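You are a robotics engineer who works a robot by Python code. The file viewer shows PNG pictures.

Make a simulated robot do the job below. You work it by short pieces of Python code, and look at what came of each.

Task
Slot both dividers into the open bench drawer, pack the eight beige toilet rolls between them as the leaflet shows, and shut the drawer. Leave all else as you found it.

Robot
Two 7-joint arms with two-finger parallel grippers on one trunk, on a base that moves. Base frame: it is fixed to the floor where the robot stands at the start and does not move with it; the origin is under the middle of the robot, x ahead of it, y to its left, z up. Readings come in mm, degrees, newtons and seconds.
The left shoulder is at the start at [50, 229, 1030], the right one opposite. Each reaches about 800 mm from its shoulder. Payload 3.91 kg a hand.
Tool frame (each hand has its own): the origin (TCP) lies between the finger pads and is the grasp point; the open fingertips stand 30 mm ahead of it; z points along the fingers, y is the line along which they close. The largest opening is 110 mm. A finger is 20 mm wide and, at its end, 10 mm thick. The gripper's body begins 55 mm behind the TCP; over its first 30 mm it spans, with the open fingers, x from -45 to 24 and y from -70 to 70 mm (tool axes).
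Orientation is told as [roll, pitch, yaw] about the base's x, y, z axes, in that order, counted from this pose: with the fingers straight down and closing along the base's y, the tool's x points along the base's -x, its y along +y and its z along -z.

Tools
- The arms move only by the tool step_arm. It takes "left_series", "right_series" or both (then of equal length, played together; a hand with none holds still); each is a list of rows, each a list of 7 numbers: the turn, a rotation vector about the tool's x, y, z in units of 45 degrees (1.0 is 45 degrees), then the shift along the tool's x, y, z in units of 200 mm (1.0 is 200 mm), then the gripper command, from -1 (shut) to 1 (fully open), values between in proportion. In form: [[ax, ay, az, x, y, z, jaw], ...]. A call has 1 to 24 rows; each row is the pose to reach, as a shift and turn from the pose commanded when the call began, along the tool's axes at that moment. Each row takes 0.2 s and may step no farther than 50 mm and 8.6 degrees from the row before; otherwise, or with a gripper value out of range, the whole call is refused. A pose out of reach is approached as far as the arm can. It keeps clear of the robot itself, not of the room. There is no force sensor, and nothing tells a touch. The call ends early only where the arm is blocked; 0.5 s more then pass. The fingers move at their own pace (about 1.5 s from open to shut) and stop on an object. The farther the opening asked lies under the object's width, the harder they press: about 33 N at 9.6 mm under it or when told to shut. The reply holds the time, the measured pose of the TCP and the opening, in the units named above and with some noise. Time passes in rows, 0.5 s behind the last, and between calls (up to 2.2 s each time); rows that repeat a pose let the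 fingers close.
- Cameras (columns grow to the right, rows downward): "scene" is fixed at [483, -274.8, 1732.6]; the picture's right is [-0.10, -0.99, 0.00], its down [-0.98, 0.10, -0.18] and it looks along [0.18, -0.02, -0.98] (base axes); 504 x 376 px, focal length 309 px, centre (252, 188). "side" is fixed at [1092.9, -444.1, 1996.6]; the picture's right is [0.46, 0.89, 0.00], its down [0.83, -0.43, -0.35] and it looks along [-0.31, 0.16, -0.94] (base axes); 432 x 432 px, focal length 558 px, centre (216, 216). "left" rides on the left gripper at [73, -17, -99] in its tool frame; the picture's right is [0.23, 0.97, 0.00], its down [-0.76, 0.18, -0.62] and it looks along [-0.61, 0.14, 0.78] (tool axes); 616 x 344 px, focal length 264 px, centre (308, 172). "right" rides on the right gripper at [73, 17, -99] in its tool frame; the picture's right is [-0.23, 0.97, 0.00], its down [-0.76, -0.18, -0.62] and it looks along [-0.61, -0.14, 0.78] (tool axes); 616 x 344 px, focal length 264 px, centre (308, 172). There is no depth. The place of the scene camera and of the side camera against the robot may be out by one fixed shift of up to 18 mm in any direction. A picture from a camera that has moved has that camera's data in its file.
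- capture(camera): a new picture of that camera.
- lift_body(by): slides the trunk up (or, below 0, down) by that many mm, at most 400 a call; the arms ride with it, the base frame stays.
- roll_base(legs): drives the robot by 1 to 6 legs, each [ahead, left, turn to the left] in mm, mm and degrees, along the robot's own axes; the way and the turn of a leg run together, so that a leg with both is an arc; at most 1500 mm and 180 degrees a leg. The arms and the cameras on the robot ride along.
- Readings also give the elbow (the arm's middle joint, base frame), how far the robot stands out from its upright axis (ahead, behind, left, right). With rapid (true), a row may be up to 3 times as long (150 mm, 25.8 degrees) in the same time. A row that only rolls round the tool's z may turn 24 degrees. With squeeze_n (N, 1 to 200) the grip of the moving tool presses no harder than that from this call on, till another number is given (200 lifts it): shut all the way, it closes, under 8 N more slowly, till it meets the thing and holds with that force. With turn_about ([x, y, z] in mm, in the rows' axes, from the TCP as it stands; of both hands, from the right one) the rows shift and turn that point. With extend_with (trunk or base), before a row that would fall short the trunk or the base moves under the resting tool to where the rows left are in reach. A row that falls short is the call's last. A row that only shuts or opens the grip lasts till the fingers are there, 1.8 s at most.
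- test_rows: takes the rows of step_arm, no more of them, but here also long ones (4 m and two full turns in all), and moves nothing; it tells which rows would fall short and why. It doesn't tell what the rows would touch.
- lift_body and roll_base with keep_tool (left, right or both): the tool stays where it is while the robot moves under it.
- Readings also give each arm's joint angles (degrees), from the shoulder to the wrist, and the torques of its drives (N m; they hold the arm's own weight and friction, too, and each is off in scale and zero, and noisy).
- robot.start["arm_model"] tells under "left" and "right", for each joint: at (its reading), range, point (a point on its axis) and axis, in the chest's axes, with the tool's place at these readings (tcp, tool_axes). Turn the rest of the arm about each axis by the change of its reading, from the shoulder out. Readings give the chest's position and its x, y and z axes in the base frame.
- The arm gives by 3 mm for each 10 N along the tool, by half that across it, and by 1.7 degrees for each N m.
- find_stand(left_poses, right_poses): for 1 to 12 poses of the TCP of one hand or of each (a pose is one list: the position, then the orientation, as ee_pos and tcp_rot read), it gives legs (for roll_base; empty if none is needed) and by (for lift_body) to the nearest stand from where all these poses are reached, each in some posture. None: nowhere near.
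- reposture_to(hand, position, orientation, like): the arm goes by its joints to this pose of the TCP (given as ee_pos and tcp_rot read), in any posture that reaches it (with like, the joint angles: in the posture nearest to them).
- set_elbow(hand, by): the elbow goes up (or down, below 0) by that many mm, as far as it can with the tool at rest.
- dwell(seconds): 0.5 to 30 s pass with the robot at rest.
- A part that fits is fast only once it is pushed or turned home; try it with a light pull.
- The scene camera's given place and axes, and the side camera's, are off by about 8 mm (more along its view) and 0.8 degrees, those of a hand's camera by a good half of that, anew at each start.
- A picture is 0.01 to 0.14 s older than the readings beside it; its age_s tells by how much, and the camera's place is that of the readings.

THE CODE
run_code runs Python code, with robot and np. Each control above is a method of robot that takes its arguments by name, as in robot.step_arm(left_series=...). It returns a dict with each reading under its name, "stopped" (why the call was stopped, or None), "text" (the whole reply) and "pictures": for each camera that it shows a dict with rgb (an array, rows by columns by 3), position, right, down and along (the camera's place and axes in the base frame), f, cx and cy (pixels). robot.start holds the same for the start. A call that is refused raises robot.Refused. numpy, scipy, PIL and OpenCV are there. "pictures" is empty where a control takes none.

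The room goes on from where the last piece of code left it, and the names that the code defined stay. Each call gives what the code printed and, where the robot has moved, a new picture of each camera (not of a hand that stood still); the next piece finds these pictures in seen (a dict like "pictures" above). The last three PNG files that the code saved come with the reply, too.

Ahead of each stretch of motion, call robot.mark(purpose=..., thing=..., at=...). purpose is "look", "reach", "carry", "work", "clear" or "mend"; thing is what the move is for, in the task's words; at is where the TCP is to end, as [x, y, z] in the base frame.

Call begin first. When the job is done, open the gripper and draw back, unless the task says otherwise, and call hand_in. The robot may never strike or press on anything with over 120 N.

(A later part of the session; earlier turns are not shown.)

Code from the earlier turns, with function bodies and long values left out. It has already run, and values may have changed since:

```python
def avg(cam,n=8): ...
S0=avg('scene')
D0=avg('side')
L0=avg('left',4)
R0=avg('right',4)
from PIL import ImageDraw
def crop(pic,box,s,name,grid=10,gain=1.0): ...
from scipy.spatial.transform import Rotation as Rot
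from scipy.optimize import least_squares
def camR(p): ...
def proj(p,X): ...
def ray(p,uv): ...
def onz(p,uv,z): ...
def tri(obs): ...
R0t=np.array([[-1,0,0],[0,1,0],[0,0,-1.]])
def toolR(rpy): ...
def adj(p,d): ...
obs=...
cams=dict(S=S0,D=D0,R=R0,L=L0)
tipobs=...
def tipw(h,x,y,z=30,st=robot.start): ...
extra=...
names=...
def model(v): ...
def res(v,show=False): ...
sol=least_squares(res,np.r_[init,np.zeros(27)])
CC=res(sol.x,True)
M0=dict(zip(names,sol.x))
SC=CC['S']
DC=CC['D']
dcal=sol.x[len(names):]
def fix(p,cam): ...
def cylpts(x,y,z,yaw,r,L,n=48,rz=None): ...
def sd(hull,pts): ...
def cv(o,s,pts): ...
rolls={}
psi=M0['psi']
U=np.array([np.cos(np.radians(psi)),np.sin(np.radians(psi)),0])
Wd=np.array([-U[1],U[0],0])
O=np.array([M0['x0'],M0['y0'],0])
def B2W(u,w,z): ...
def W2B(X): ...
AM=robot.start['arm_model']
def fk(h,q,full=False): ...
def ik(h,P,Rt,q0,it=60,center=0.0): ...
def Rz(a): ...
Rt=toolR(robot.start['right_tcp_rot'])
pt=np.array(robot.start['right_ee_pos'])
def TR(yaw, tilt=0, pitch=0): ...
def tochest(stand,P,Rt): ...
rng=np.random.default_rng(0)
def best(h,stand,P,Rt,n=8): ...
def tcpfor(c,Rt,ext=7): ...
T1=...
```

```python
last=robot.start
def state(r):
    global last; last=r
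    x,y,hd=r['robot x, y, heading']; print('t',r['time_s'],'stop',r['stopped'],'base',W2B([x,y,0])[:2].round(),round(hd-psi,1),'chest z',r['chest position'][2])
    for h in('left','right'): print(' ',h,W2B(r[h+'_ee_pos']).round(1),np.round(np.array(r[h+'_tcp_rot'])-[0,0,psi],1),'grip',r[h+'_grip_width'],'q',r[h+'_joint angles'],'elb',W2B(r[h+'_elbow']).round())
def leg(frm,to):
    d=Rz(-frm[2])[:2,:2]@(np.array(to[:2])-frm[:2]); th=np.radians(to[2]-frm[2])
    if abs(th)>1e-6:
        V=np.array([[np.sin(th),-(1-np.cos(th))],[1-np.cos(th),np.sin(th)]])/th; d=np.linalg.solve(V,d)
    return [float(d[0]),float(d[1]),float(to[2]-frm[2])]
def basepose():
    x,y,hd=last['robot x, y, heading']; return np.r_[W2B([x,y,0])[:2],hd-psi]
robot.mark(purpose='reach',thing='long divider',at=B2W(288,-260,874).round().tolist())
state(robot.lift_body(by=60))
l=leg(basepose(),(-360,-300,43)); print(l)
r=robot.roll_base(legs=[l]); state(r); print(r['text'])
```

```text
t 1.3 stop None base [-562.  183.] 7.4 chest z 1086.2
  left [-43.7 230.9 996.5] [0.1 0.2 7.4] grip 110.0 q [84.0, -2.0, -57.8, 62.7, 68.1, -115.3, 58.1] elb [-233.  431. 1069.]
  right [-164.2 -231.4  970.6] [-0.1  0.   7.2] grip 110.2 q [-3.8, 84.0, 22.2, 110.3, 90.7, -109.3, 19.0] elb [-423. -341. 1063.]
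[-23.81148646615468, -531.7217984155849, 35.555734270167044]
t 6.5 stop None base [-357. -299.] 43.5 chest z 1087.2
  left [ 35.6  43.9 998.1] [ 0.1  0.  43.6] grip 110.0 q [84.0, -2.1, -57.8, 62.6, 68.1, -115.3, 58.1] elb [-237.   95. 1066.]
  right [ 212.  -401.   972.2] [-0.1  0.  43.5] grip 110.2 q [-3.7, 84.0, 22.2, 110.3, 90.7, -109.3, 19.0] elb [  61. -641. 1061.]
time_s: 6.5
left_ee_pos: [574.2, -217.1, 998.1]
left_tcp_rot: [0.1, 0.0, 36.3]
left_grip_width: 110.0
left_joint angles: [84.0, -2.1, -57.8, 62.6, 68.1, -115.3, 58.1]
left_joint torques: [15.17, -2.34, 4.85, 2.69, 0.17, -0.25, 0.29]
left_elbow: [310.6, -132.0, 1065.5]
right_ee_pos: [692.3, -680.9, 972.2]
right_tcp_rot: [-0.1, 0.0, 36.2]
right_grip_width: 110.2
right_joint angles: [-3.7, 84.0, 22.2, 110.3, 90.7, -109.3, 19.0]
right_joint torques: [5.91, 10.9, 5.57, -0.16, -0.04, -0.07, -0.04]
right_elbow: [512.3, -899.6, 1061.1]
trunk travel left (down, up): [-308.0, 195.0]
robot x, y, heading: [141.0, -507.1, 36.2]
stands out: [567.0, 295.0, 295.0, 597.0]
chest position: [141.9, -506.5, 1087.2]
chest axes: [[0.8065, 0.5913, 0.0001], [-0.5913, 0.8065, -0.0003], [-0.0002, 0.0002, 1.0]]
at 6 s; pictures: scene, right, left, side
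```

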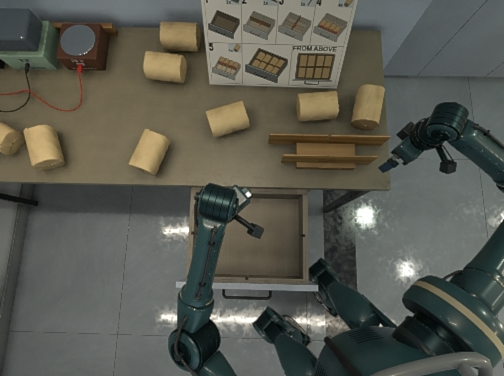

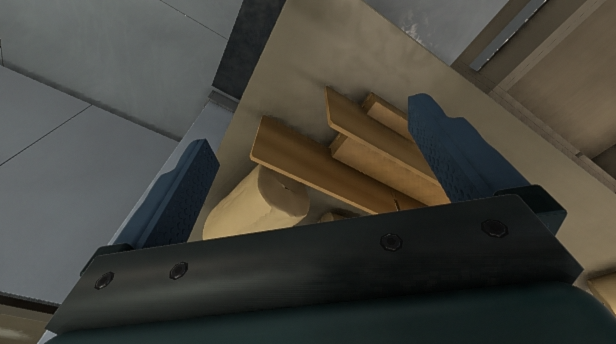

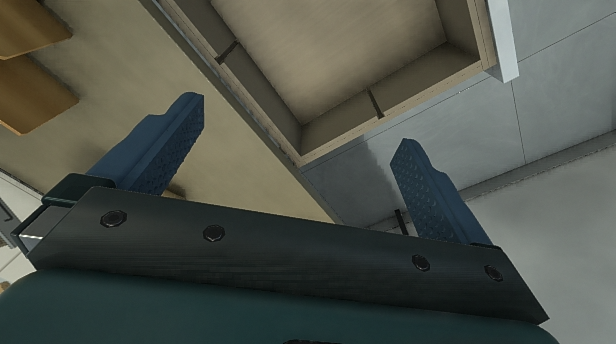

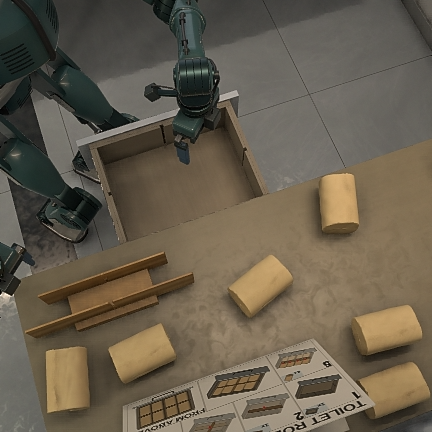

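```python
def hcam(h,n=6):
    # averaged picture with averaged pose
    acc=0;pos=0;M=0
    for i in range(n):
        p=robot.capture(camera=h)['pictures'][h]; acc=acc+p['rgb'].astype(float); pos=pos+p['position']; M=M+camR(p)
        if i<3: print('   ',W2B(p['position']).round(2),p['along'])
    p=dict(p); p['rgb']=(acc/n).round().astype(np.uint8); p['position']=pos/n; p['right'],p['down'],p['along']=(M/n).T; return p
L1=hcam('left');R1=hcam('right')
def over(pic,box,s,name,pts=(),segs=(),gain=1.5,grid=20):
    im=crop(pic,box,s,name,grid=grid,gain=gain); d=ImageDraw.Draw(im)
    f=lambda X: tuple((proj(pic,X)-box[:2])*s)
    for X in pts:
        x,y=f(X); d.ellipse([x-2,y-2,x+2,y+2],fill=(255,0,0))
    for a,b in segs: d.line([f(a),f(b)],fill=(0,255,255))
    im.save(name)
X0=model(sol.x[:len(names)])
over(fix(L1,'left'),(190,0,530,190),4.5,'a.png',pts=X0.values())
over(fix(R1,'right'),(230,0,616,230),4,'b.png',pts=X0.values(),gain=1.8)
over(fix(L1,'left'),(0,0,120,150),8,'c.png',pts=X0.values())
```

```text
[  -5.13  -18.27 1095.2 ] [ 0.4049  0.4729 -0.7826]
    [  -5.13  -18.27 1095.2 ] [ 0.4049  0.4729 -0.7826]
    [  -5.13  -18.27 1095.2 ] [ 0.4049  0.4729 -0.7826]
    [ 146.18 -438.07 1069.8 ] [ 0.5742  0.2435 -0.7817]
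    [ 146.18 -438.07 1069.8 ] [ 0.5742  0.2435 -0.7817]
    [ 146.18 -438.07 1069.8 ] [ 0.5742  0.2435 -0.7817]
at 6 s; pictures: a.png, b.png, c.png
```

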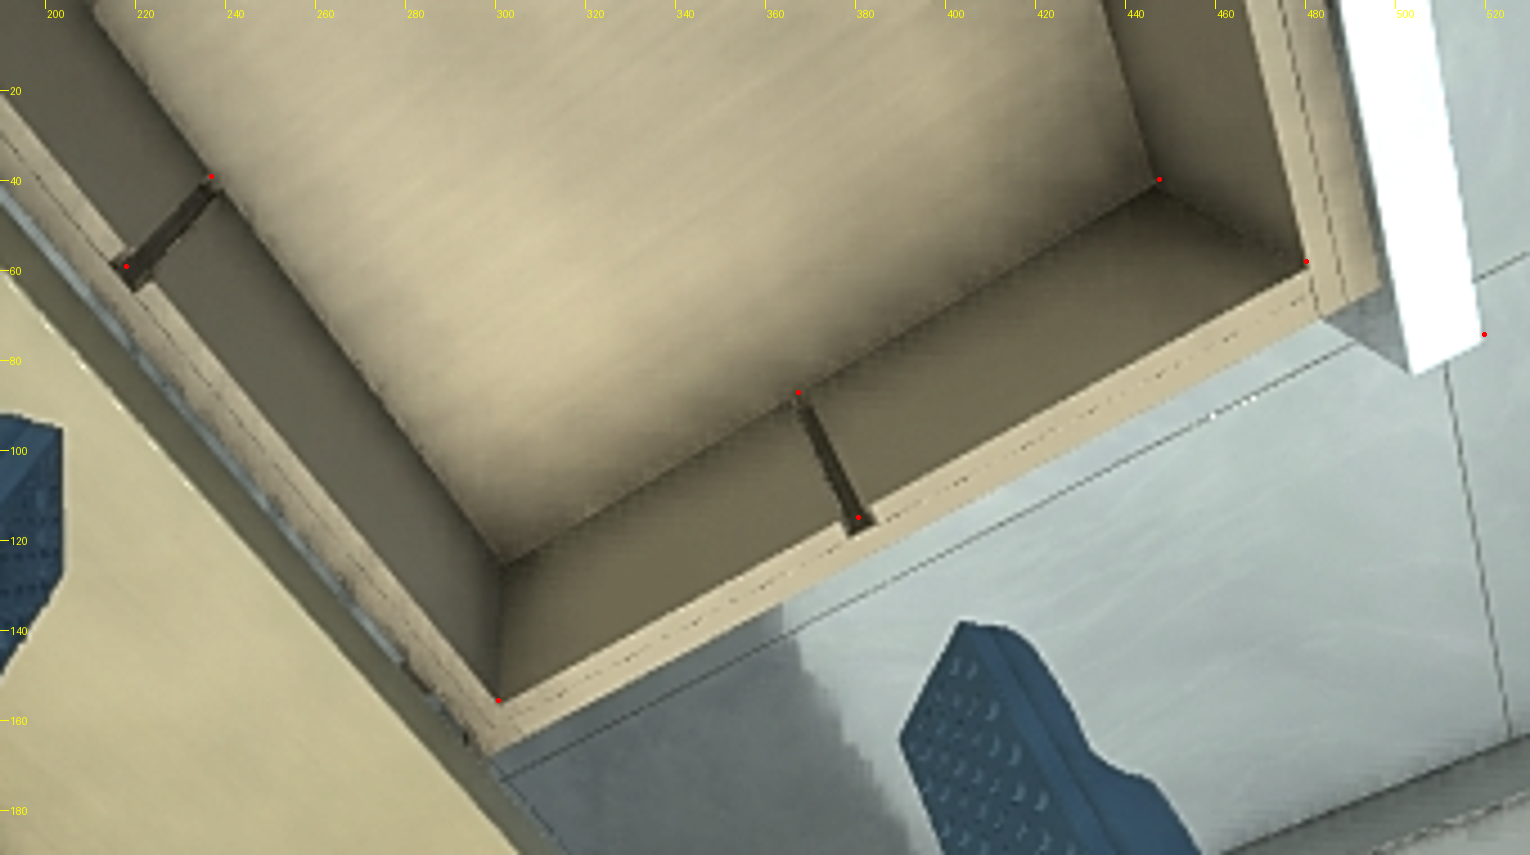

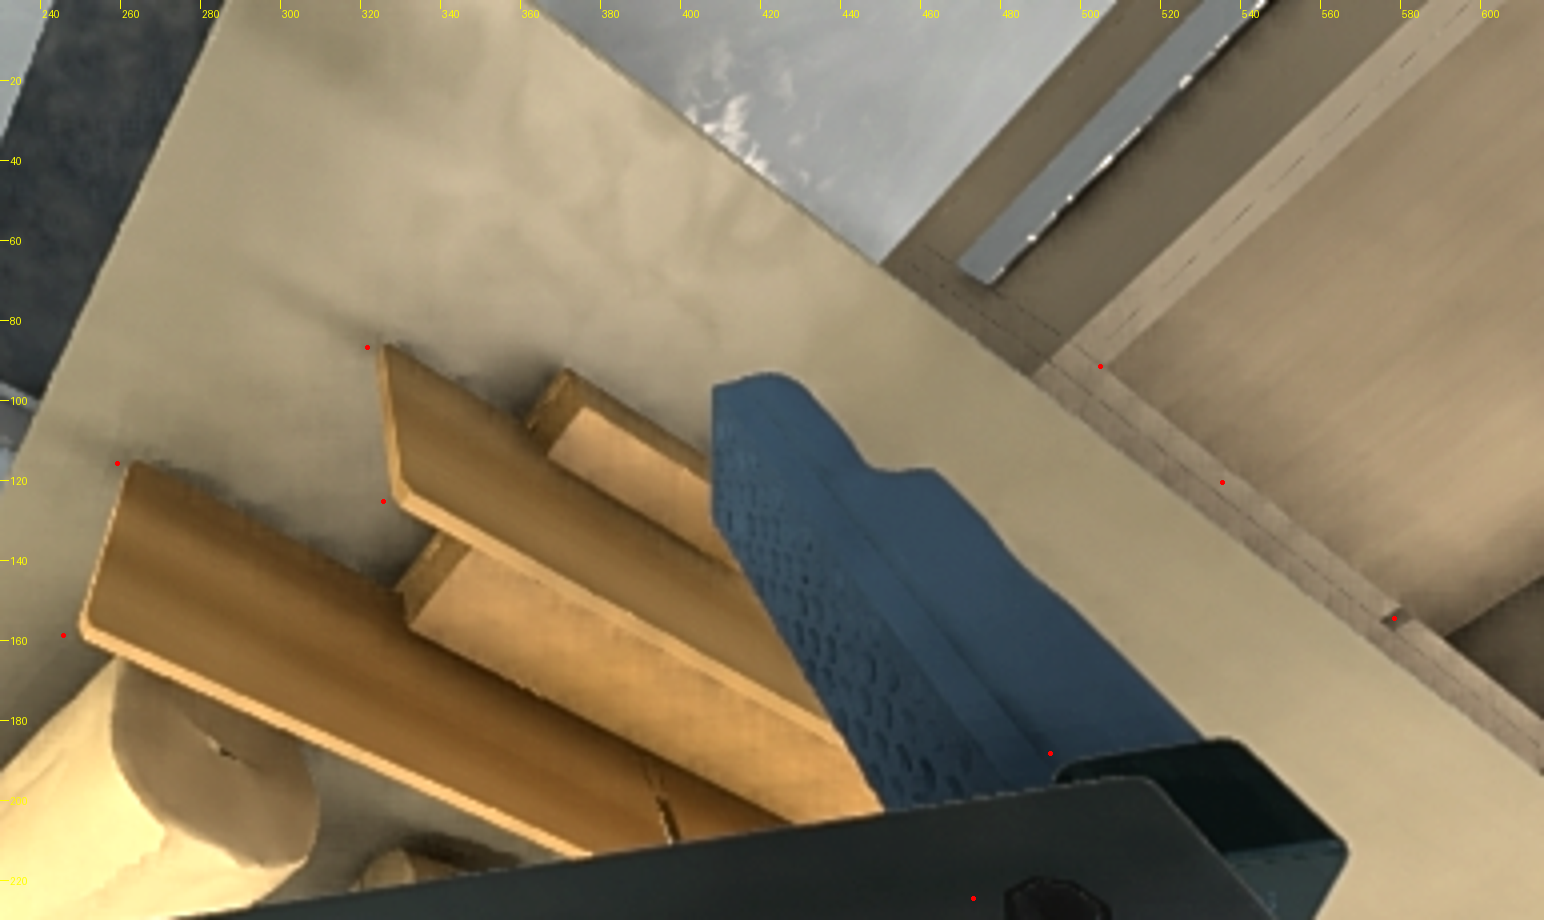

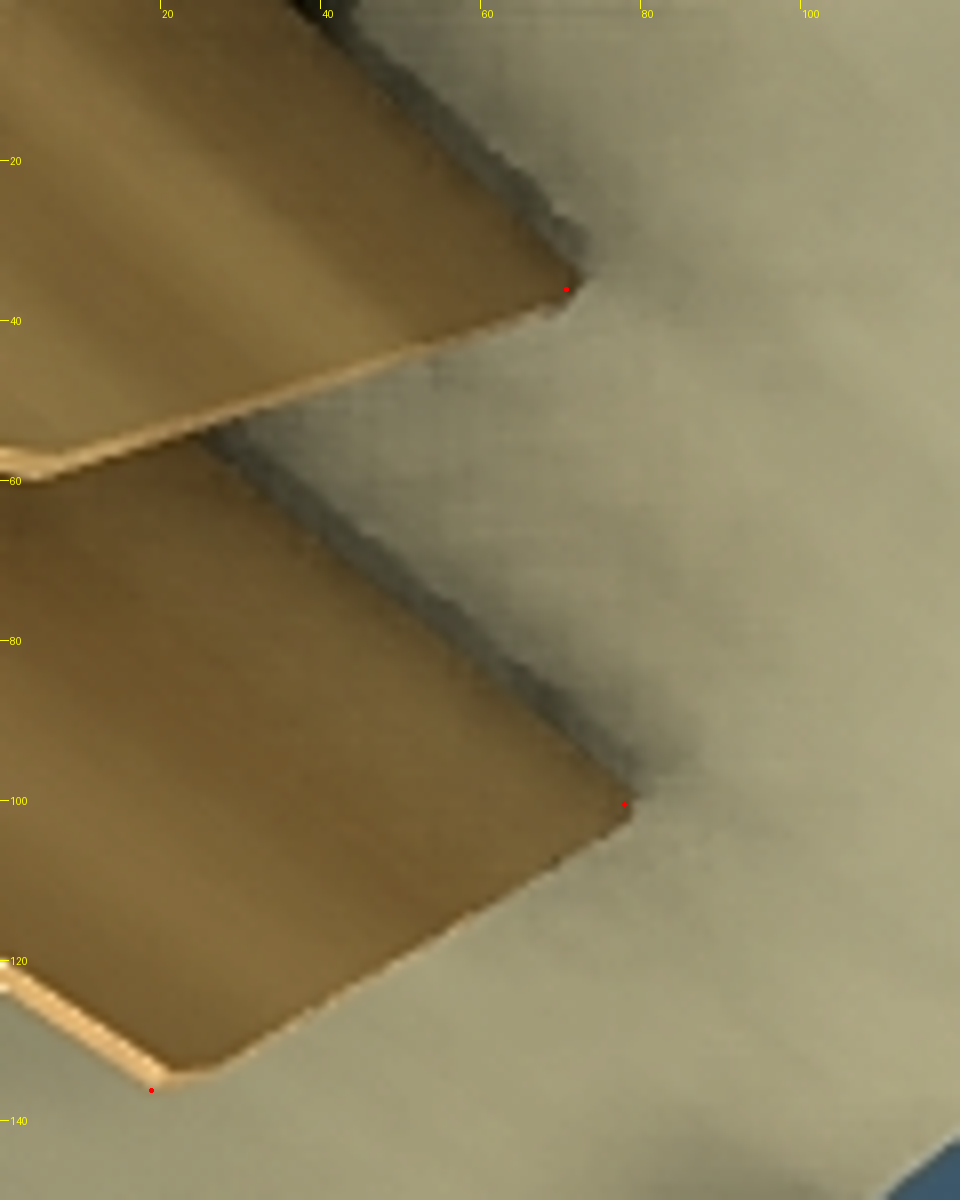

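```python
def ren(o,c):
    return {(k+c if k in('lLb','lRb','sLb','sRb') else k):v for k,v in o.items()}
views=[('S',S0,ren(obs['S'],'n')),('D',D0,ren(obs['D'],'f')),('R',R0,obs['R']),('L',L0,obs['L']),
 ('L',L1,dict(BL=(300.9,156.2),FL=(480.4,59.6),FLb=(447.6,40.9),BLb=(301.8,125.6),gL=(380.7,116.2),gLb=(367.8,88.2),gB=(219.4,60.4),gBb=(237.6,41.3),pLn=(519.6,76),pLb=(504,83.6),lL=(22.5,136.2),lLbn=(81,100.6),sLbn=(74,35.6),sL=(3.8,59))),
 ('R',R1,dict(BR=(507,92),gB=(578.8,154.5),lR=(249.3,158),sR=(329.5,125.5),lRbn=(262.5,114.8),sRbn=(326.2,85.5)))]
def model2(v):
    X=model(v); m=dict(zip(names,v)); c,s=np.cos(np.radians(m['psi'])),np.sin(np.radians(m['psi']))
    W=lambda u,w,z: np.array([m['x0']+c*u-s*w,m['y0']+s*u+c*w,z])
    X['BLb']=W(m['b'],m['a'],m['zf']);X['BRb']=W(m['b'],-m['a'],m['zf']);X['pLb']=W(-m['pb0'],m['pa'],m['pz']);X['gRb']=W(0,-m['a'],m['zf']);X['gFb']=W(-m['b'],0,m['zf'])
    for k in('lLb','lRb','sLb','sRb'): X[k+'n']=X[k]-2.5*U; X[k+'f']=X[k]+2.5*U
    return X
tips0={k:[(tipw(h,x,y),uv) for (x,y),uv in tipobs[k].items()] for k,h in(('R','right'),('L','left'))}
def nominal(h):
    # exact mount as given in first picture, relative to tool
    return None
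def res2(v,show=False):
    n=len(names);X=model2(v[:n]);d=v[n:n+27];pn=v[n+27:].reshape(-1,6);r=[]
    for j,(k,pic,o) in enumerate(views):
        i='SDRL'.index(k);C=adj(pic,d[6*i:6*i+6])
        if i<2: C['position']=C['position']+d[24:27]
        else: C=adj(C,pn[j-2])
        for nm,uv in o.items():
            e=proj(C,X[nm])-uv; w=0.4 if i<2 else 0.5
            if nm[0] in 'ls': w=0.9
            r+=list(e/w)
            if show and np.abs(e).max()>0.7: print(j,k,nm,e.round(1),end='; ')
    for k,i in(('R',2),('L',3)):
        C=adj(cams[k],d[6*i:6*i+6])
        for Xw,uv in tips0[k]: r+=list((proj(C,Xw)-uv)/0.8)
    C=adj(D0,d[6:12]);C['position']=C['position']+d[24:27]
    for k,Xw,uv,w in extra: r+=list((proj(C,Xw)-uv)/w)
    r+=list(d[0:6]/[5,5,9,.5,.5,.5])+list(d[6:12]/[5,5,9,.5,.5,.5])+list(d[12:18]/[2.5,2.5,4,.3,.3,.3])+list(d[18:24]/[2.5,2.5,4,.3,.3,.3])+list(d[24:27]/9)
    r+=list((pn/[.4,.4,.4,.08,.08,.08]).ravel())
    return np.array(r)
def solve():
    global sol2,dcal,M1,SC,DC,X0
    s=least_squares(res2,np.r_[sol.x,np.zeros(6*(len(views)-2))]); sol2=s; res2(s.x,True); print()
    cov=np.sqrt(np.diag(np.linalg.inv(s.jac.T@s.jac))); M1=dict(zip(names,s.x)); dcal=s.x[len(names):len(names)+27]
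    print('; '.join(f'{n} {v:.2f}+-{c:.2f}' for n,v,c in zip(names,s.x,cov))); print(np.round(dcal,2).tolist(),s.cost)
    SC=fix(S0,'scene');DC=fix(D0,'side');X0=model2(s.x[:len(names)])
    print('drawer',W2B([M1['x0'],M1['y0']]).round(2),round(M1['psi']-psi,2),'long',W2B([M1['lx'],M1['ly']]).round(1),'short',W2B([M1['sx'],M1['sy']]).round(1),round(M1['lpsi']-psi,2))
np.set_printoptions(suppress=True)
solve()
```

```text
1 D lRbf [0.7 0.7]; 2 R FR [ 1.2 -0. ]; 4 L BLb [0.4 0.9]; 4 L gBb [ 0.2 -0.9]; 4 L sL [-0.8  0.5]; 
x0 532.94+-0.51; y0 -255.56+-0.46; psi -7.27+-0.09; a 171.85+-0.31; b 130.67+-0.29; g 3.90+-0.27; zt 762.57+-0.75; zf 667.49+-1.06; pa 215.07+-0.42; pb0 147.41+-0.45; pb1 164.94+-0.45; pz 768.93+-0.94; lx 787.53+-1.00; ly -525.60+-0.61; lpsi -7.15+-0.16; ll 177.61+-0.47; sx 725.78+-0.80; sy -517.09+-0.56; sl 136.36+-0.45; dz 882.69+-1.02; tz 798.12+-3.33; Tx 623.52+-1.33; Ty -710.51+-1.37; bz 805.13+-1.37
[0.25, -1.63, -2.82, 0.31, -0.43, 0.12, 1.73, -0.87, -4.16, -0.01, -0.29, -0.07, 1.02, 0.01, 1.75, -0.05, 0.28, -0.24, 1.18, 1.24, -2.09, 0.13, 0.15, -0.04, 6.11, 4.23, 8.63] 29.320070079819477
drawer [-0.46  0.53  0.  ] 0.07 long [ 286.6 -234.8    0. ] short [ 224.2 -234.2    0. ] 0.19
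at 6 s; pictures: none, as the robot has not moved
```

```python
print('rack top',tri([(SC,(355.6,168)),(fix(R1,'right'),(375,101.8))]))
cmd={}
def sync(h):
    cmd[h]=[np.array(last[h+'_ee_pos'],float),toolR(last[h+'_tcp_rot']),cmd[h][2] if h in cmd else 110.]
sync('left');sync('right')
def dense(h,wps,blend=30,v=42,wr=7.5):
    # wps: (P,R,opening or None[,speed]); returns a dense blended path with cost in rows
    Ps=[cmd[h][0]];Rs=[cmd[h][1]];Js=[cmd[h][2]];Vs=[]
    for w in wps:
        Ps.append(np.array(w[0],float));Rs.append(Rs[-1] if w[1] is None else w[1]);Js.append(Js[-1] if w[2] is None else w[2]);Vs.append(w[3] if len(w)>3 else v)
    n=len(wps); L=[max(np.linalg.norm(Ps[i+1]-Ps[i]),1e-6) for i in range(n)]
    def at(i,t):
        return Ps[i]+(Ps[i+1]-Ps[i])*t, Rs[i]@Rot.from_rotvec(t*Rot.from_matrix(Rs[i].T@Rs[i+1]).as_rotvec()).as_matrix(), Js[i]+(Js[i+1]-Js[i])*t
    bl=blend if np.ndim(blend) else [blend]*(n-1)
    b=[0]+[min(bl[i],L[i]*.5,L[i+1]*.5) for i in range(n-1)]+[0]
    out=[]
    for i in range(n):
        for t in np.linspace(b[i]/L[i],1-b[i+1]/L[i],40): out.append(at(i,t)+(Vs[i],))
        if i<n-1 and b[i+1]>0:
            for s in np.linspace(0,1,20)[1:-1]:
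                A=at(i,1-b[i+1]/L[i]*(1-s));B=at(i+1,b[i+1]/L[i+1]*s)
                out.append((A[0]*(1-s)+B[0]*s,A[1]@Rot.from_rotvec(s*Rot.from_matrix(A[1].T@B[1]).as_rotvec()).as_matrix(),A[2]*(1-s)+B[2]*s,Vs[i]*(1-s)+Vs[i+1]*s))
    c=[0]
    for a,b_ in zip(out,out[1:]): c.append(c[-1]+1e-9+max(np.linalg.norm(b_[0]-a[0])/b_[3],np.degrees(Rot.from_matrix(a[1].T@b_[1]).magnitude())/wr,abs(b_[2]-a[2])/15))
    return out,np.array(c)
def sample(out,c,N):
    sp=np.ones(N)
    if N>=4: sp[0]=.55;sp[-1]=.45
    s=np.cumsum(sp)/sp.sum()*c[-1]; res_=[]
    for x in s:
        i=min(max(np.searchsorted(c,x)-1,0),len(c)-2);t=np.clip((x-c[i])/(c[i+1]-c[i]),0,1);a,b=out[i],out[i+1]
        res_.append((a[0]*(1-t)+b[0]*t,a[1]@Rot.from_rotvec(t*Rot.from_matrix(a[1].T@b[1]).as_rotvec()).as_matrix(),a[2]*(1-t)+b[2]*t))
    return res_
def rows(h,poses):
    P0,R0_,_=cmd[h]
    return [[*map(float,np.degrees(Rot.from_matrix(R0_.T@R_).as_rotvec())/45),*map(float,R0_.T@(P_-P0)/200),float(np.clip(j/55-1,-1,1))] for P_,R_,j in poses]
def plan(blend=30,v=42,**hw):
    D={h:dense(h,w,blend,v) for h,w in hw.items()}
    m=max(c[-1] for o,c in D.values()); N=max(1,int(np.ceil(m+1)) if m>2.5 else int(np.ceil(m)))
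    return {h:sample(o,c,N) for h,(o,c) in D.items()}
def test(pl):
    N=len(next(iter(pl.values()))); idx=np.unique(np.linspace(0,N-1,min(N,24)).round().astype(int))
    r=robot.test_rows(**{h+'_series':rows(h,[p[i] for i in idx]) for h,p in pl.items()}); print(N,'rows;',r['text']); return r
def play(pl,**kw):
    N=len(next(iter(pl.values()))); k=int(np.ceil(N/24)); cuts=np.linspace(0,N,k+1).round().astype(int)
    for a,b in zip(cuts,cuts[1:]):
        r=robot.step_arm(**{h+'_series':rows(h,p[a:b]) for h,p in pl.items()},**kw)
        for h,p in pl.items(): cmd[h]=list(p[b-1])
        if r['stopped']: print('STOPPED',r['text']); break
    state(r)
    for h in pl: print('  err',h,(W2B(r[h+'_ee_pos'])-W2B(cmd[h][0])).round(1),np.degrees(Rz(-psi)@Rot.from_matrix(toolR(r[h+'_tcp_rot'])@cmd[h][1].T).as_rotvec()).round(2))
    return r
print(TR(-25,0,-28)[:,2],TR(-25,0,28)[:,2])
pl=plan(right=[(B2W(270,-270,975),TR(78),50),(B2W(286.6,-212.7,935),TR(90.1),36)],left=[(B2W(-60,150,985),TR(12,0,-12),None),(B2W(-160,185,910),TR(-25,0,-28),None)],blend=60)
r=test(pl)
```

```text
rack top (array([ 696.16969076, -604.67064154,  822.88926601]), [array([-0. ,  0.1]), array([-0.1,  0.2])])
[ 0.39663246 -0.25116974 -0.88294759] [-0.39663246  0.25116974 -0.88294759]
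11 rows; every row is in reach
at 6 s; pictures: scene, side
```

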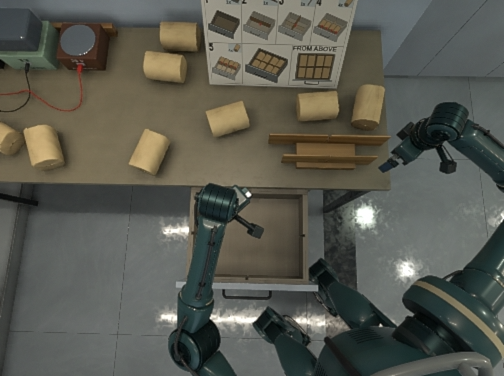

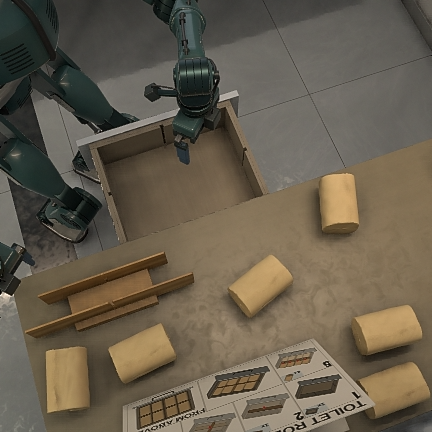

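```python
robot.mark(purpose='reach',thing='long divider',at=B2W(286.6,-212.7,872).round().tolist())
r=play(pl)
R2=hcam('right',4);L2=hcam('left',4)
over(fix(R2,'right'),(150,0,470,240),4.5,'a.png',pts=X0.values(),segs=[(X0['lL'],X0['lR'])],gain=1.5)
over(fix(L2,'left'),(0,0,616,260),2.5,'b.png',pts=X0.values(),gain=1.3)
```

```text
t 9.3 stop None base [-357. -299.] 43.5 chest z 1086.1
  left [-162.8  184.5  909.1] [  0.2 -27.9 -24.9] grip 110.0 q [65.3, 59.3, -60.4, 106.6, 92.0, -75.8, -25.5] elb [-539.  200. 1024.]
  right [ 288.4 -211.8  936.2] [-0.1 -0.1 90.2] grip 36.2 q [-54.3, 134.3, 37.2, 77.4, 120.5, -72.7, -31.1] elb [ 124. -453. 1204.]
  err right [1.8 0.9 1.2] [ 0.1  -0.1   0.14]
  err left [-2.8 -0.5 -0.9] [0.2  0.02 0.24]
    [ 271.3  -285.52 1035.4 ] [ 0.2167  0.5866 -0.7803]
    [ 271.3  -285.52 1035.4 ] [ 0.2167  0.5866 -0.7803]
    [ 271.3  -285.52 1035.4 ] [ 0.2167  0.5866 -0.7803]
    [-270.99  215.47  962.  ] [ 0.8404 -0.3575 -0.4074]
    [-270.99  215.47  962.  ] [ 0.8404 -0.3575 -0.4074]
    [-270.99  215.47  962.  ] [ 0.8404 -0.3575 -0.4074]
at 9 s; pictures: scene, right, left, side, a.png, b.png
```

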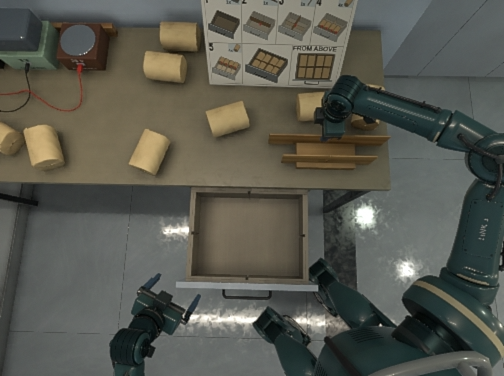

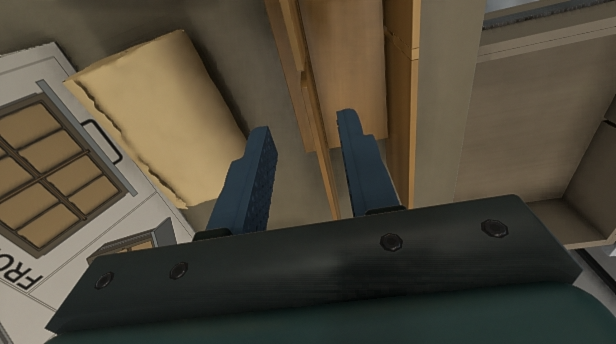

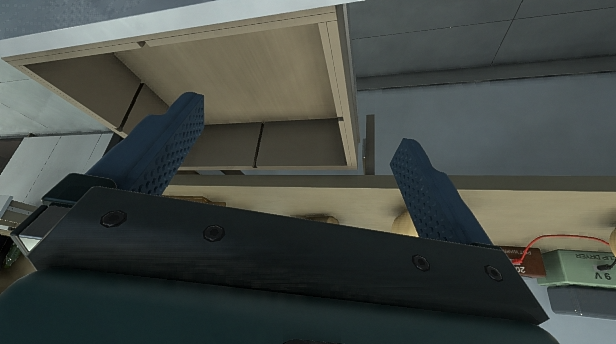

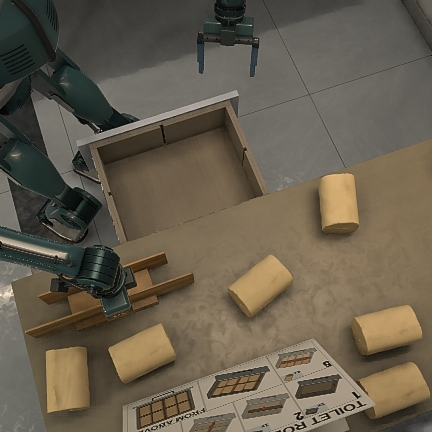

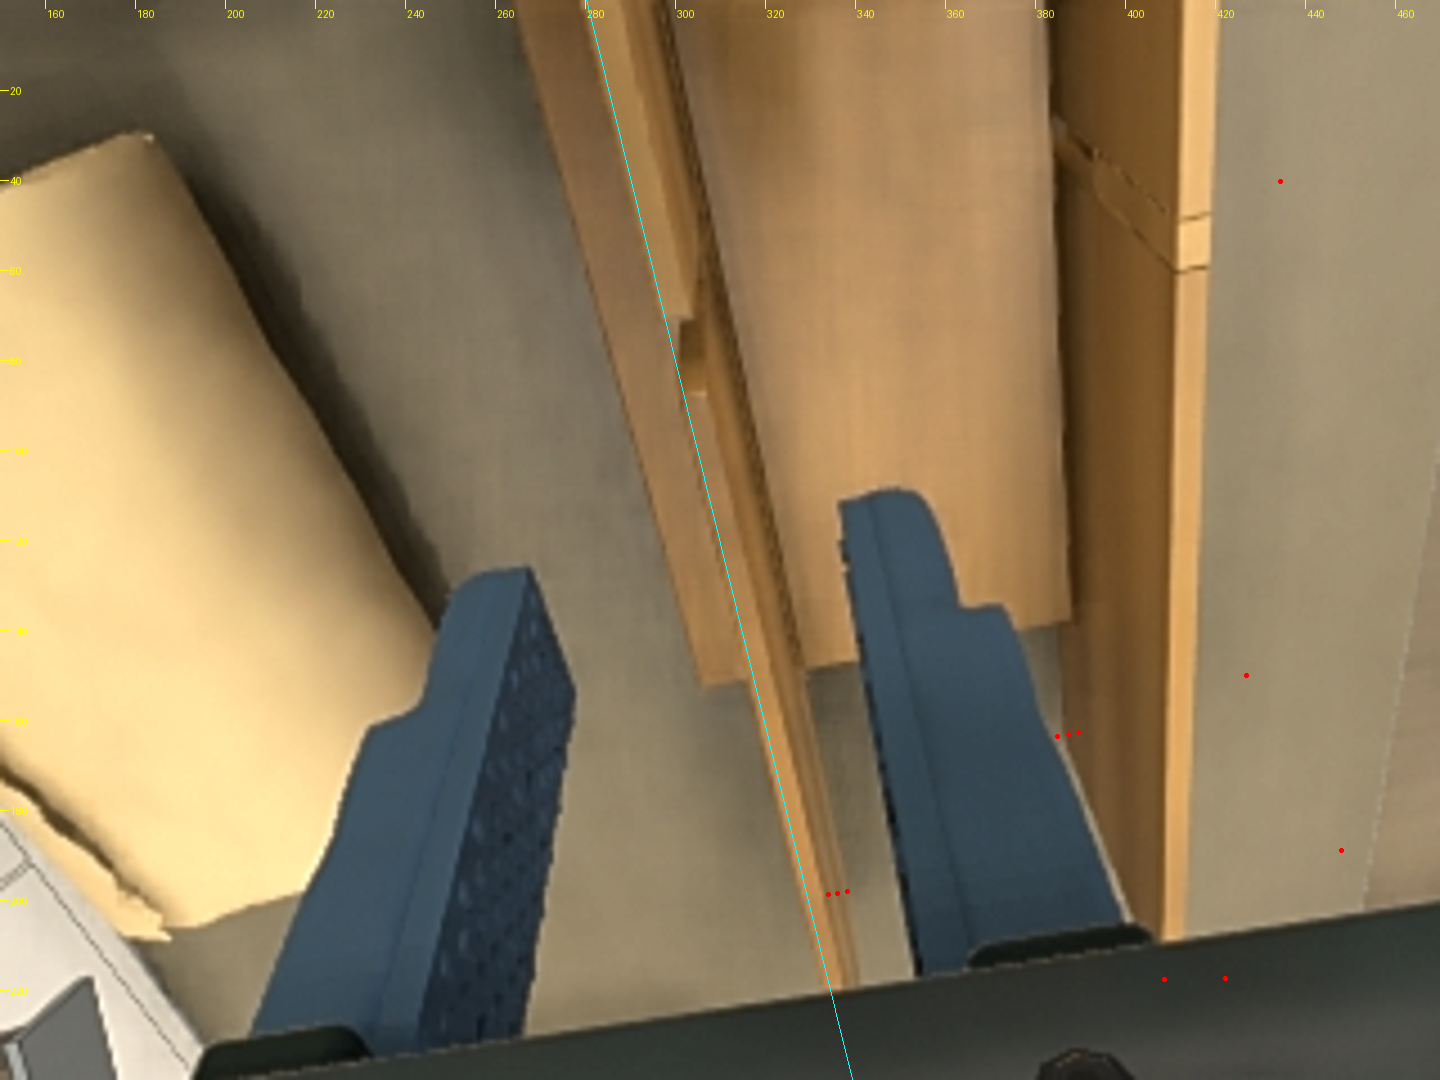

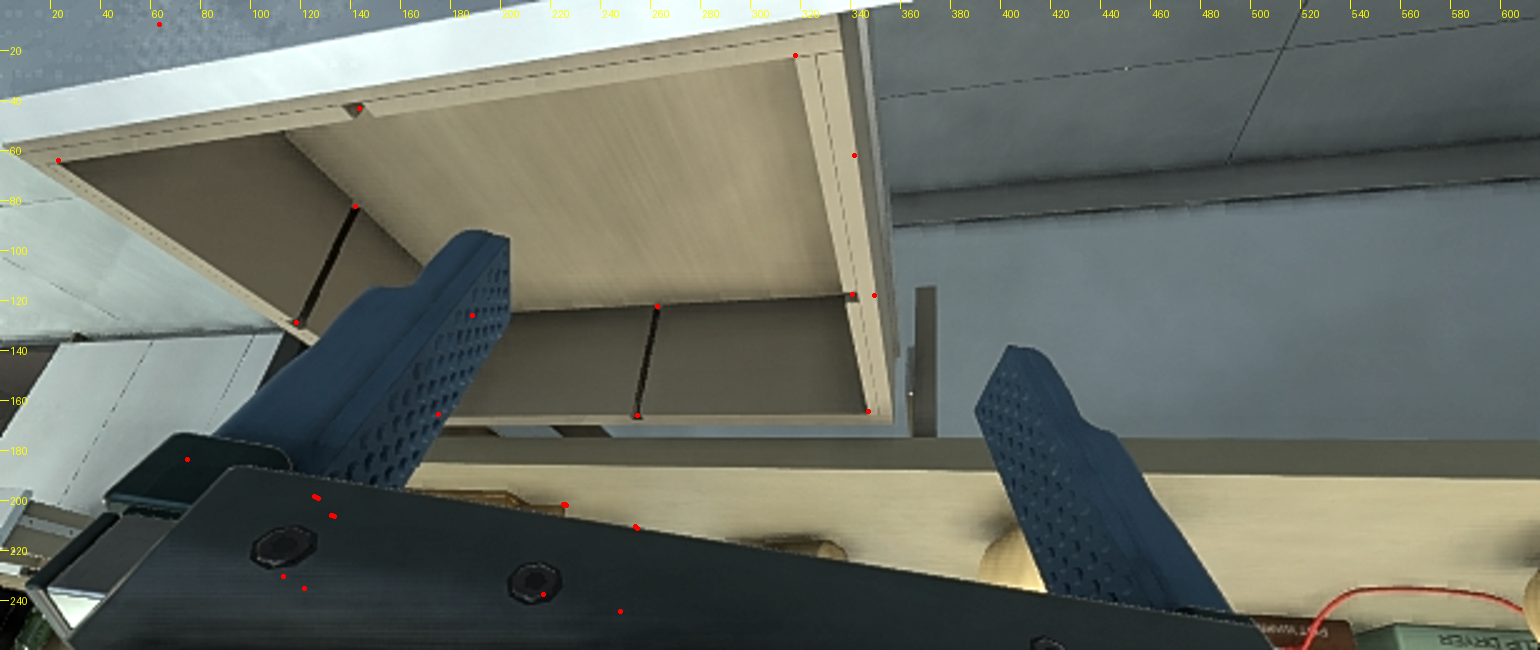

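```python
c=fix(R2,'right')
for n,p in dict(l0a=(585,2),l0b=(625,2),n1a=(660,321),n1b=(697,320),n2a=(678,397),n2b=(707,396),l1a=(828,985),l1b=(850,985),s0a=(1181,2),s0b=(1219,2),b1a=(1180,218),b1b=(1212,213),b2a=(1178,272),b2b=(1208,267),s1a=(1162,940),s1b=(1183,938)).items():
    print(n,W2B(onz(c,cv((150,0),4.5,p),882.7)).round(1))
over(fix(L2,'left'),(10,20,180,150),9,'a.png',pts=X0.values(),gain=1.5,grid=10)
over(fix(L2,'left'),(230,10,380,180),8,'b.png',pts=X0.values(),gain=1.5,grid=10)
over(fix(R2,'right'),(440,0,616,260),5,'c.png',pts=X0.values(),gain=1.8,grid=10)
```

```text
l0a [ 286.9 -272.2  882.7]
l0b [ 282.7 -271.3  882.7]
n1a [ 287.2 -237.8  882.7]
n1b [ 282.7 -237.   882.7]
n2a [ 287.3 -227.9  882.7]
n2b [ 283.6 -227.2  882.7]
l1a [ 286.3 -110.4  882.7]
l1b [ 282.2 -109.5  882.7]
s0a [ 224.4 -258.3  882.7]
s0b [ 220.4 -257.4  882.7]
b1a [ 224.  -236.   882.7]
b1b [ 220.3 -235.8  882.7]
b2a [ 224.1 -229.7  882.7]
b2b [ 220.6 -229.5  882.7]
s1a [ 224.4 -109.2  882.7]
s1b [ 220.6 -108.9  882.7]
at 9 s; pictures: a.png, b.png, c.png
```

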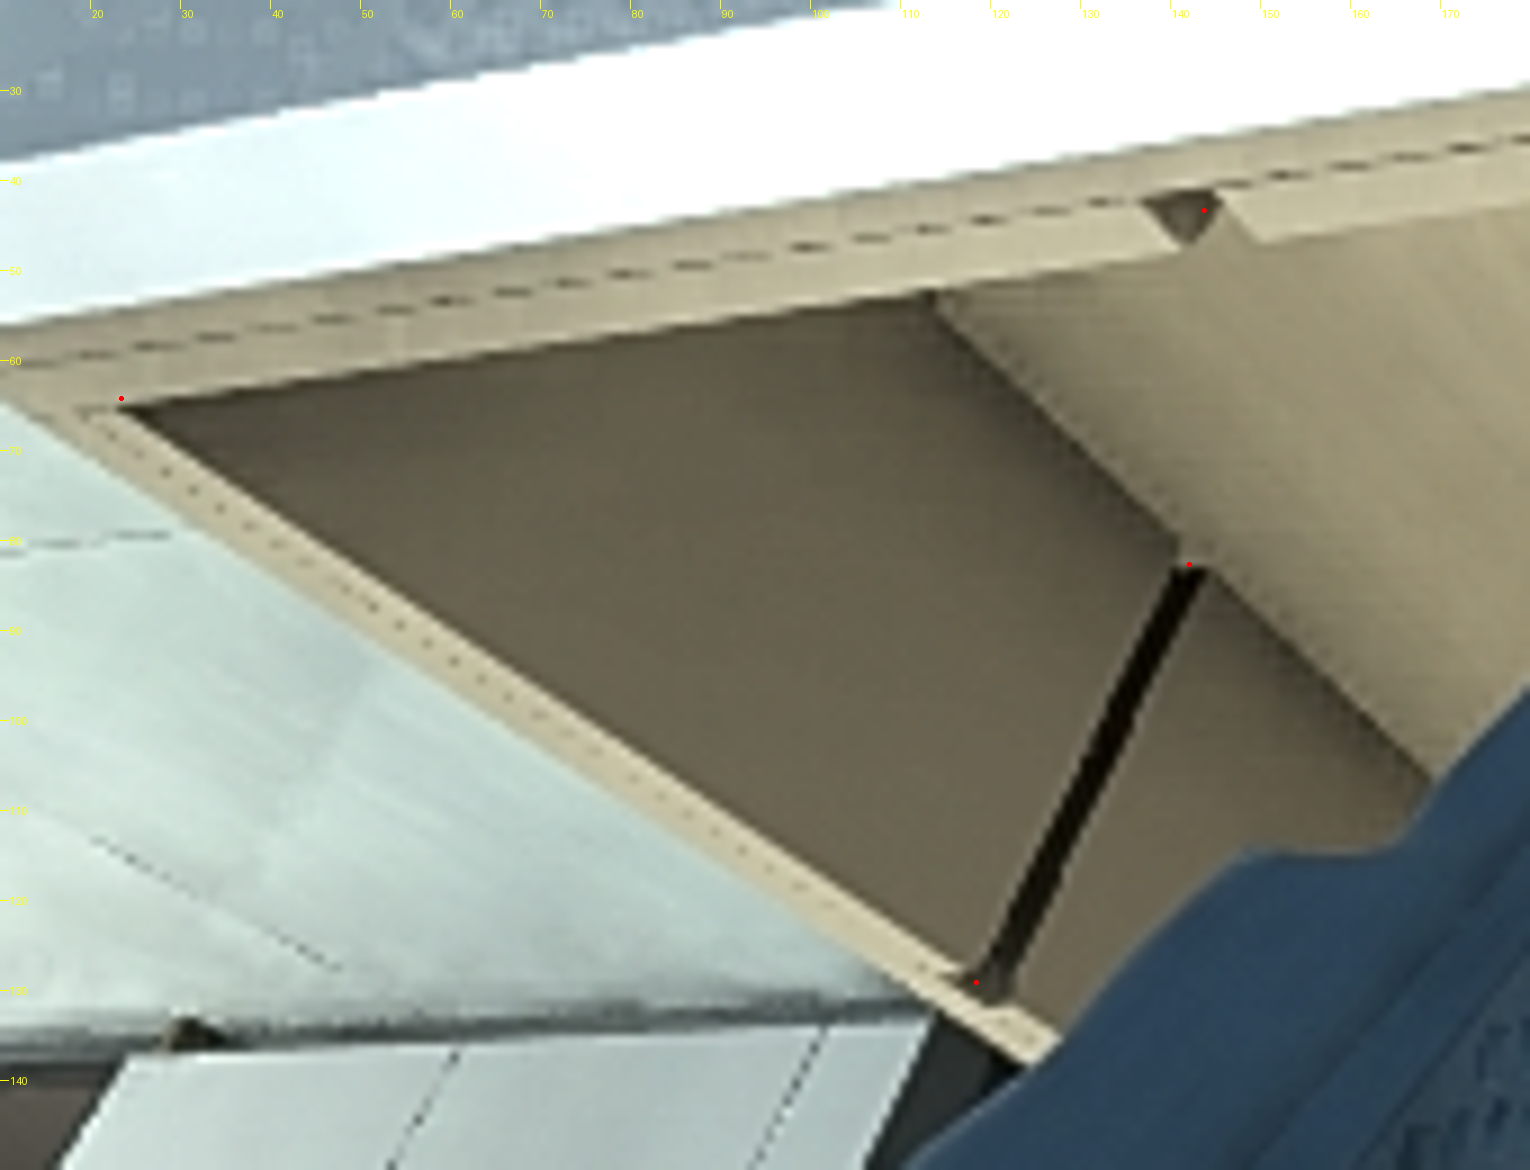

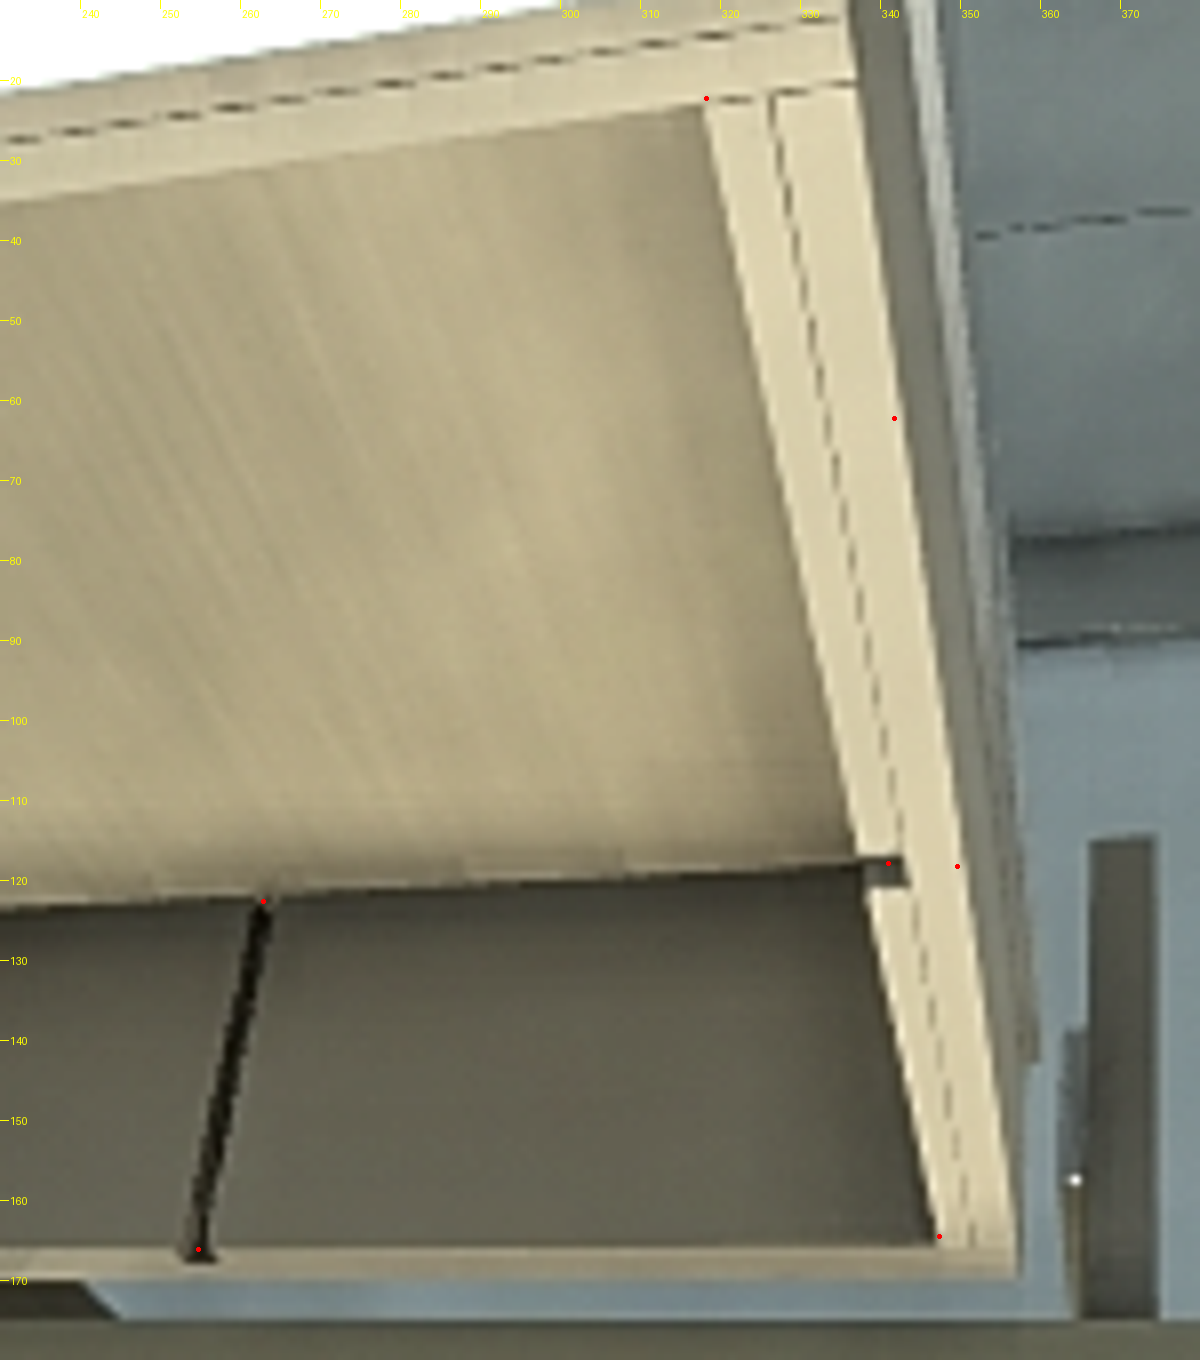

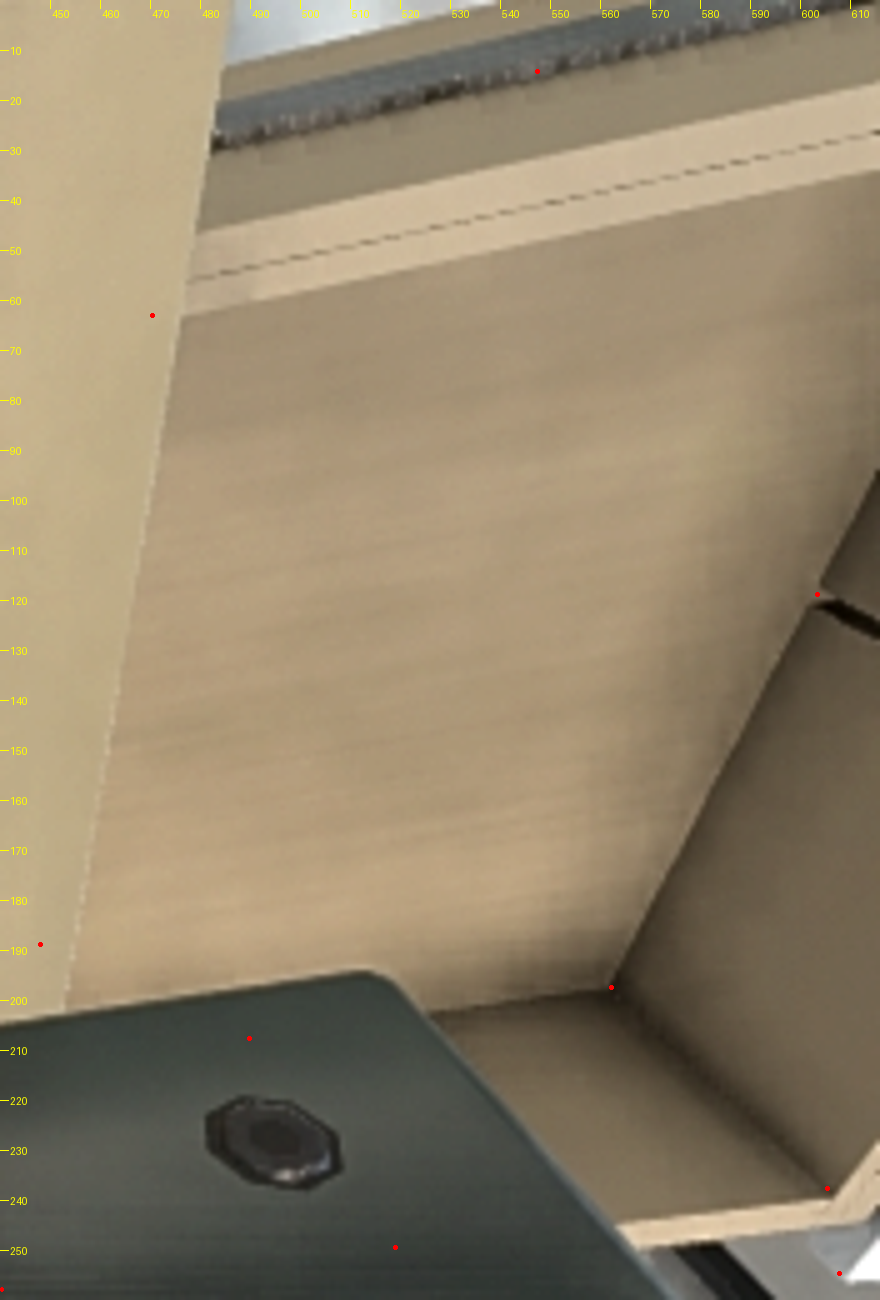

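```python
p=robot.capture(camera='right')['pictures']['right']; print(W2B(p['position']).round(2),p['age_s'], np.abs(p['rgb'].astype(float)-R2['rgb']).mean())
views.append(('L',L2,dict(FR=(23,65.2),gF=(143.2,44.3),gRb=(142.4,81.8),gR=(118.8,129.6),FL=(318,22.8),gL=(340.4,118.9),BL=(347.5,165.6),gB=(254.6,166.8),gBb=(262.7,122.6))))
views.append(('R',R2,dict(gFb=(603.4,119),FLb=(562.4,197.8),FL=(606.3,239))))
solve()
c=fix(R2,'right')
for n,p in dict(l0a=(585,2),l0b=(625,2),n1a=(660,321),n1b=(697,320),n2a=(678,397),n2b=(707,396),l1a=(828,985),l1b=(850,985),b1a=(1180,218),b1b=(1212,213),b2a=(1178,272),b2b=(1208,267)).items():
    print(n,W2B(onz(c,cv((150,0),4.5,p),M1['dz'])).round(1))
```

```text
[ 271.3  -285.52 1035.4 ] 0.038 0.7542534984395449
1 D lRbf [0.7 0.7]; 2 R FR [ 1.1 -0.1]; 4 L BLb [0.4 0.8]; 4 L gBb [ 0.3 -1. ]; 4 L sL [-0.8  0.5]; 5 R BR [-0.7 -0. ]; 5 R gB [0.8 0.3]; 5 R sR [ 0.  -0.7]; 6 L gRb [-0.2  0.9]; 
x0 532.78+-0.44; y0 -255.70+-0.36; psi -7.26+-0.08; a 171.87+-0.24; b 130.71+-0.24; g 3.73+-0.21; zt 763.10+-0.58; zf 667.08+-0.82; pa 214.95+-0.37; pb0 147.30+-0.43; pb1 164.83+-0.42; pz 769.27+-0.84; lx 787.33+-0.96; ly -525.53+-0.59; lpsi -7.13+-0.16; ll 177.56+-0.45; sx 725.61+-0.77; sy -517.04+-0.54; sl 136.32+-0.44; dz 882.97+-0.98; tz 798.56+-3.31; Tx 623.45+-1.30; Ty -710.46+-1.36; bz 805.46+-1.31
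[0.44, -1.7, -2.66, 0.32, -0.42, 0.11, 1.9, -1.17, -4.06, -0.03, -0.3, -0.08, 1.03, 0.14, 1.67, -0.02, 0.28, -0.27, 1.27, 1.27, -2.15, 0.16, 0.13, -0.06, 5.71, 4.51, 8.77] 36.272102922676275
drawer [-0.59  0.37  0.  ] 0.08 long [ 286.4 -234.7    0. ] short [ 224.1 -234.2    0. ] 0.21
l0a [ 286.9 -272.3  883. ]
l0b [ 282.7 -271.3  883. ]
n1a [ 287.2 -237.9  883. ]
n1b [ 282.7 -237.   883. ]
n2a [ 287.3 -228.   883. ]
n2b [ 283.6 -227.3  883. ]
l1a [ 286.2 -110.7  883. ]
l1b [ 282.2 -109.8  883. ]
b1a [ 224.1 -236.1  883. ]
b1b [ 220.4 -235.9  883. ]
b2a [ 224.2 -229.9  883. ]
b2b [ 220.6 -229.7  883. ]
at 9 s; pictures: none, as the robot has not moved
```

```python
def grip(h,opening,**kw):
    return play({h:[(cmd[h][0],cmd[h][1],opening)]},**kw)
r=play(plan(right=[(B2W(284.8,-211.5,871.5),TR(90.1),26)],v=25))
r=grip('right',0)
R3=hcam('right',4)
over(fix(R3,'right'),(200,0,450,240),5,'a.png',gain=1.5,grid=10)
```

```text
t 10.9 stop None base [-357. -299.] 43.5 chest z 1086.1
  left [-162.6  184.5  909.1] [  0.1 -28.  -24.8] grip 110.0 q [65.3, 59.2, -60.4, 106.6, 92.0, -75.8, -25.4] elb [-539.  200. 1024.]
  right [ 283.9 -211.2  872.9] [-0.1  0.  90.2] grip 26.7 q [-61.1, 134.5, 36.3, 78.6, 118.5, -64.9, -29.7] elb [ 133. -443. 1181.]
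  err right [-0.9  0.3  1.4] [ 0.   -0.1   0.14]
t 11.7 stop None base [-357. -299.] 43.5 chest z 1086.1
  left [-162.6  184.6  909.1] [  0.1 -28.  -24.8] grip 110.0 q [65.3, 59.2, -60.4, 106.6, 92.0, -75.8, -25.4] elb [-539.  200. 1024.]
  right [ 283.8 -211.2  872.9] [-0.1  0.  90.2] grip 3.5 q [-61.1, 134.5, 36.3, 78.6, 118.5, -64.9, -29.6] elb [ 133. -443. 1181.]
  err right [-1.   0.3  1.4] [ 0.   -0.1   0.14]
    [ 267.47 -284.71  972.6 ] [ 0.2157  0.5857 -0.7812]
    [ 267.47 -284.71  972.6 ] [ 0.2157  0.5857 -0.7812]
    [ 267.47 -284.71  972.6 ] [ 0.2157  0.5857 -0.7812]
at 12 s; pictures: scene, right, side, a.png
```

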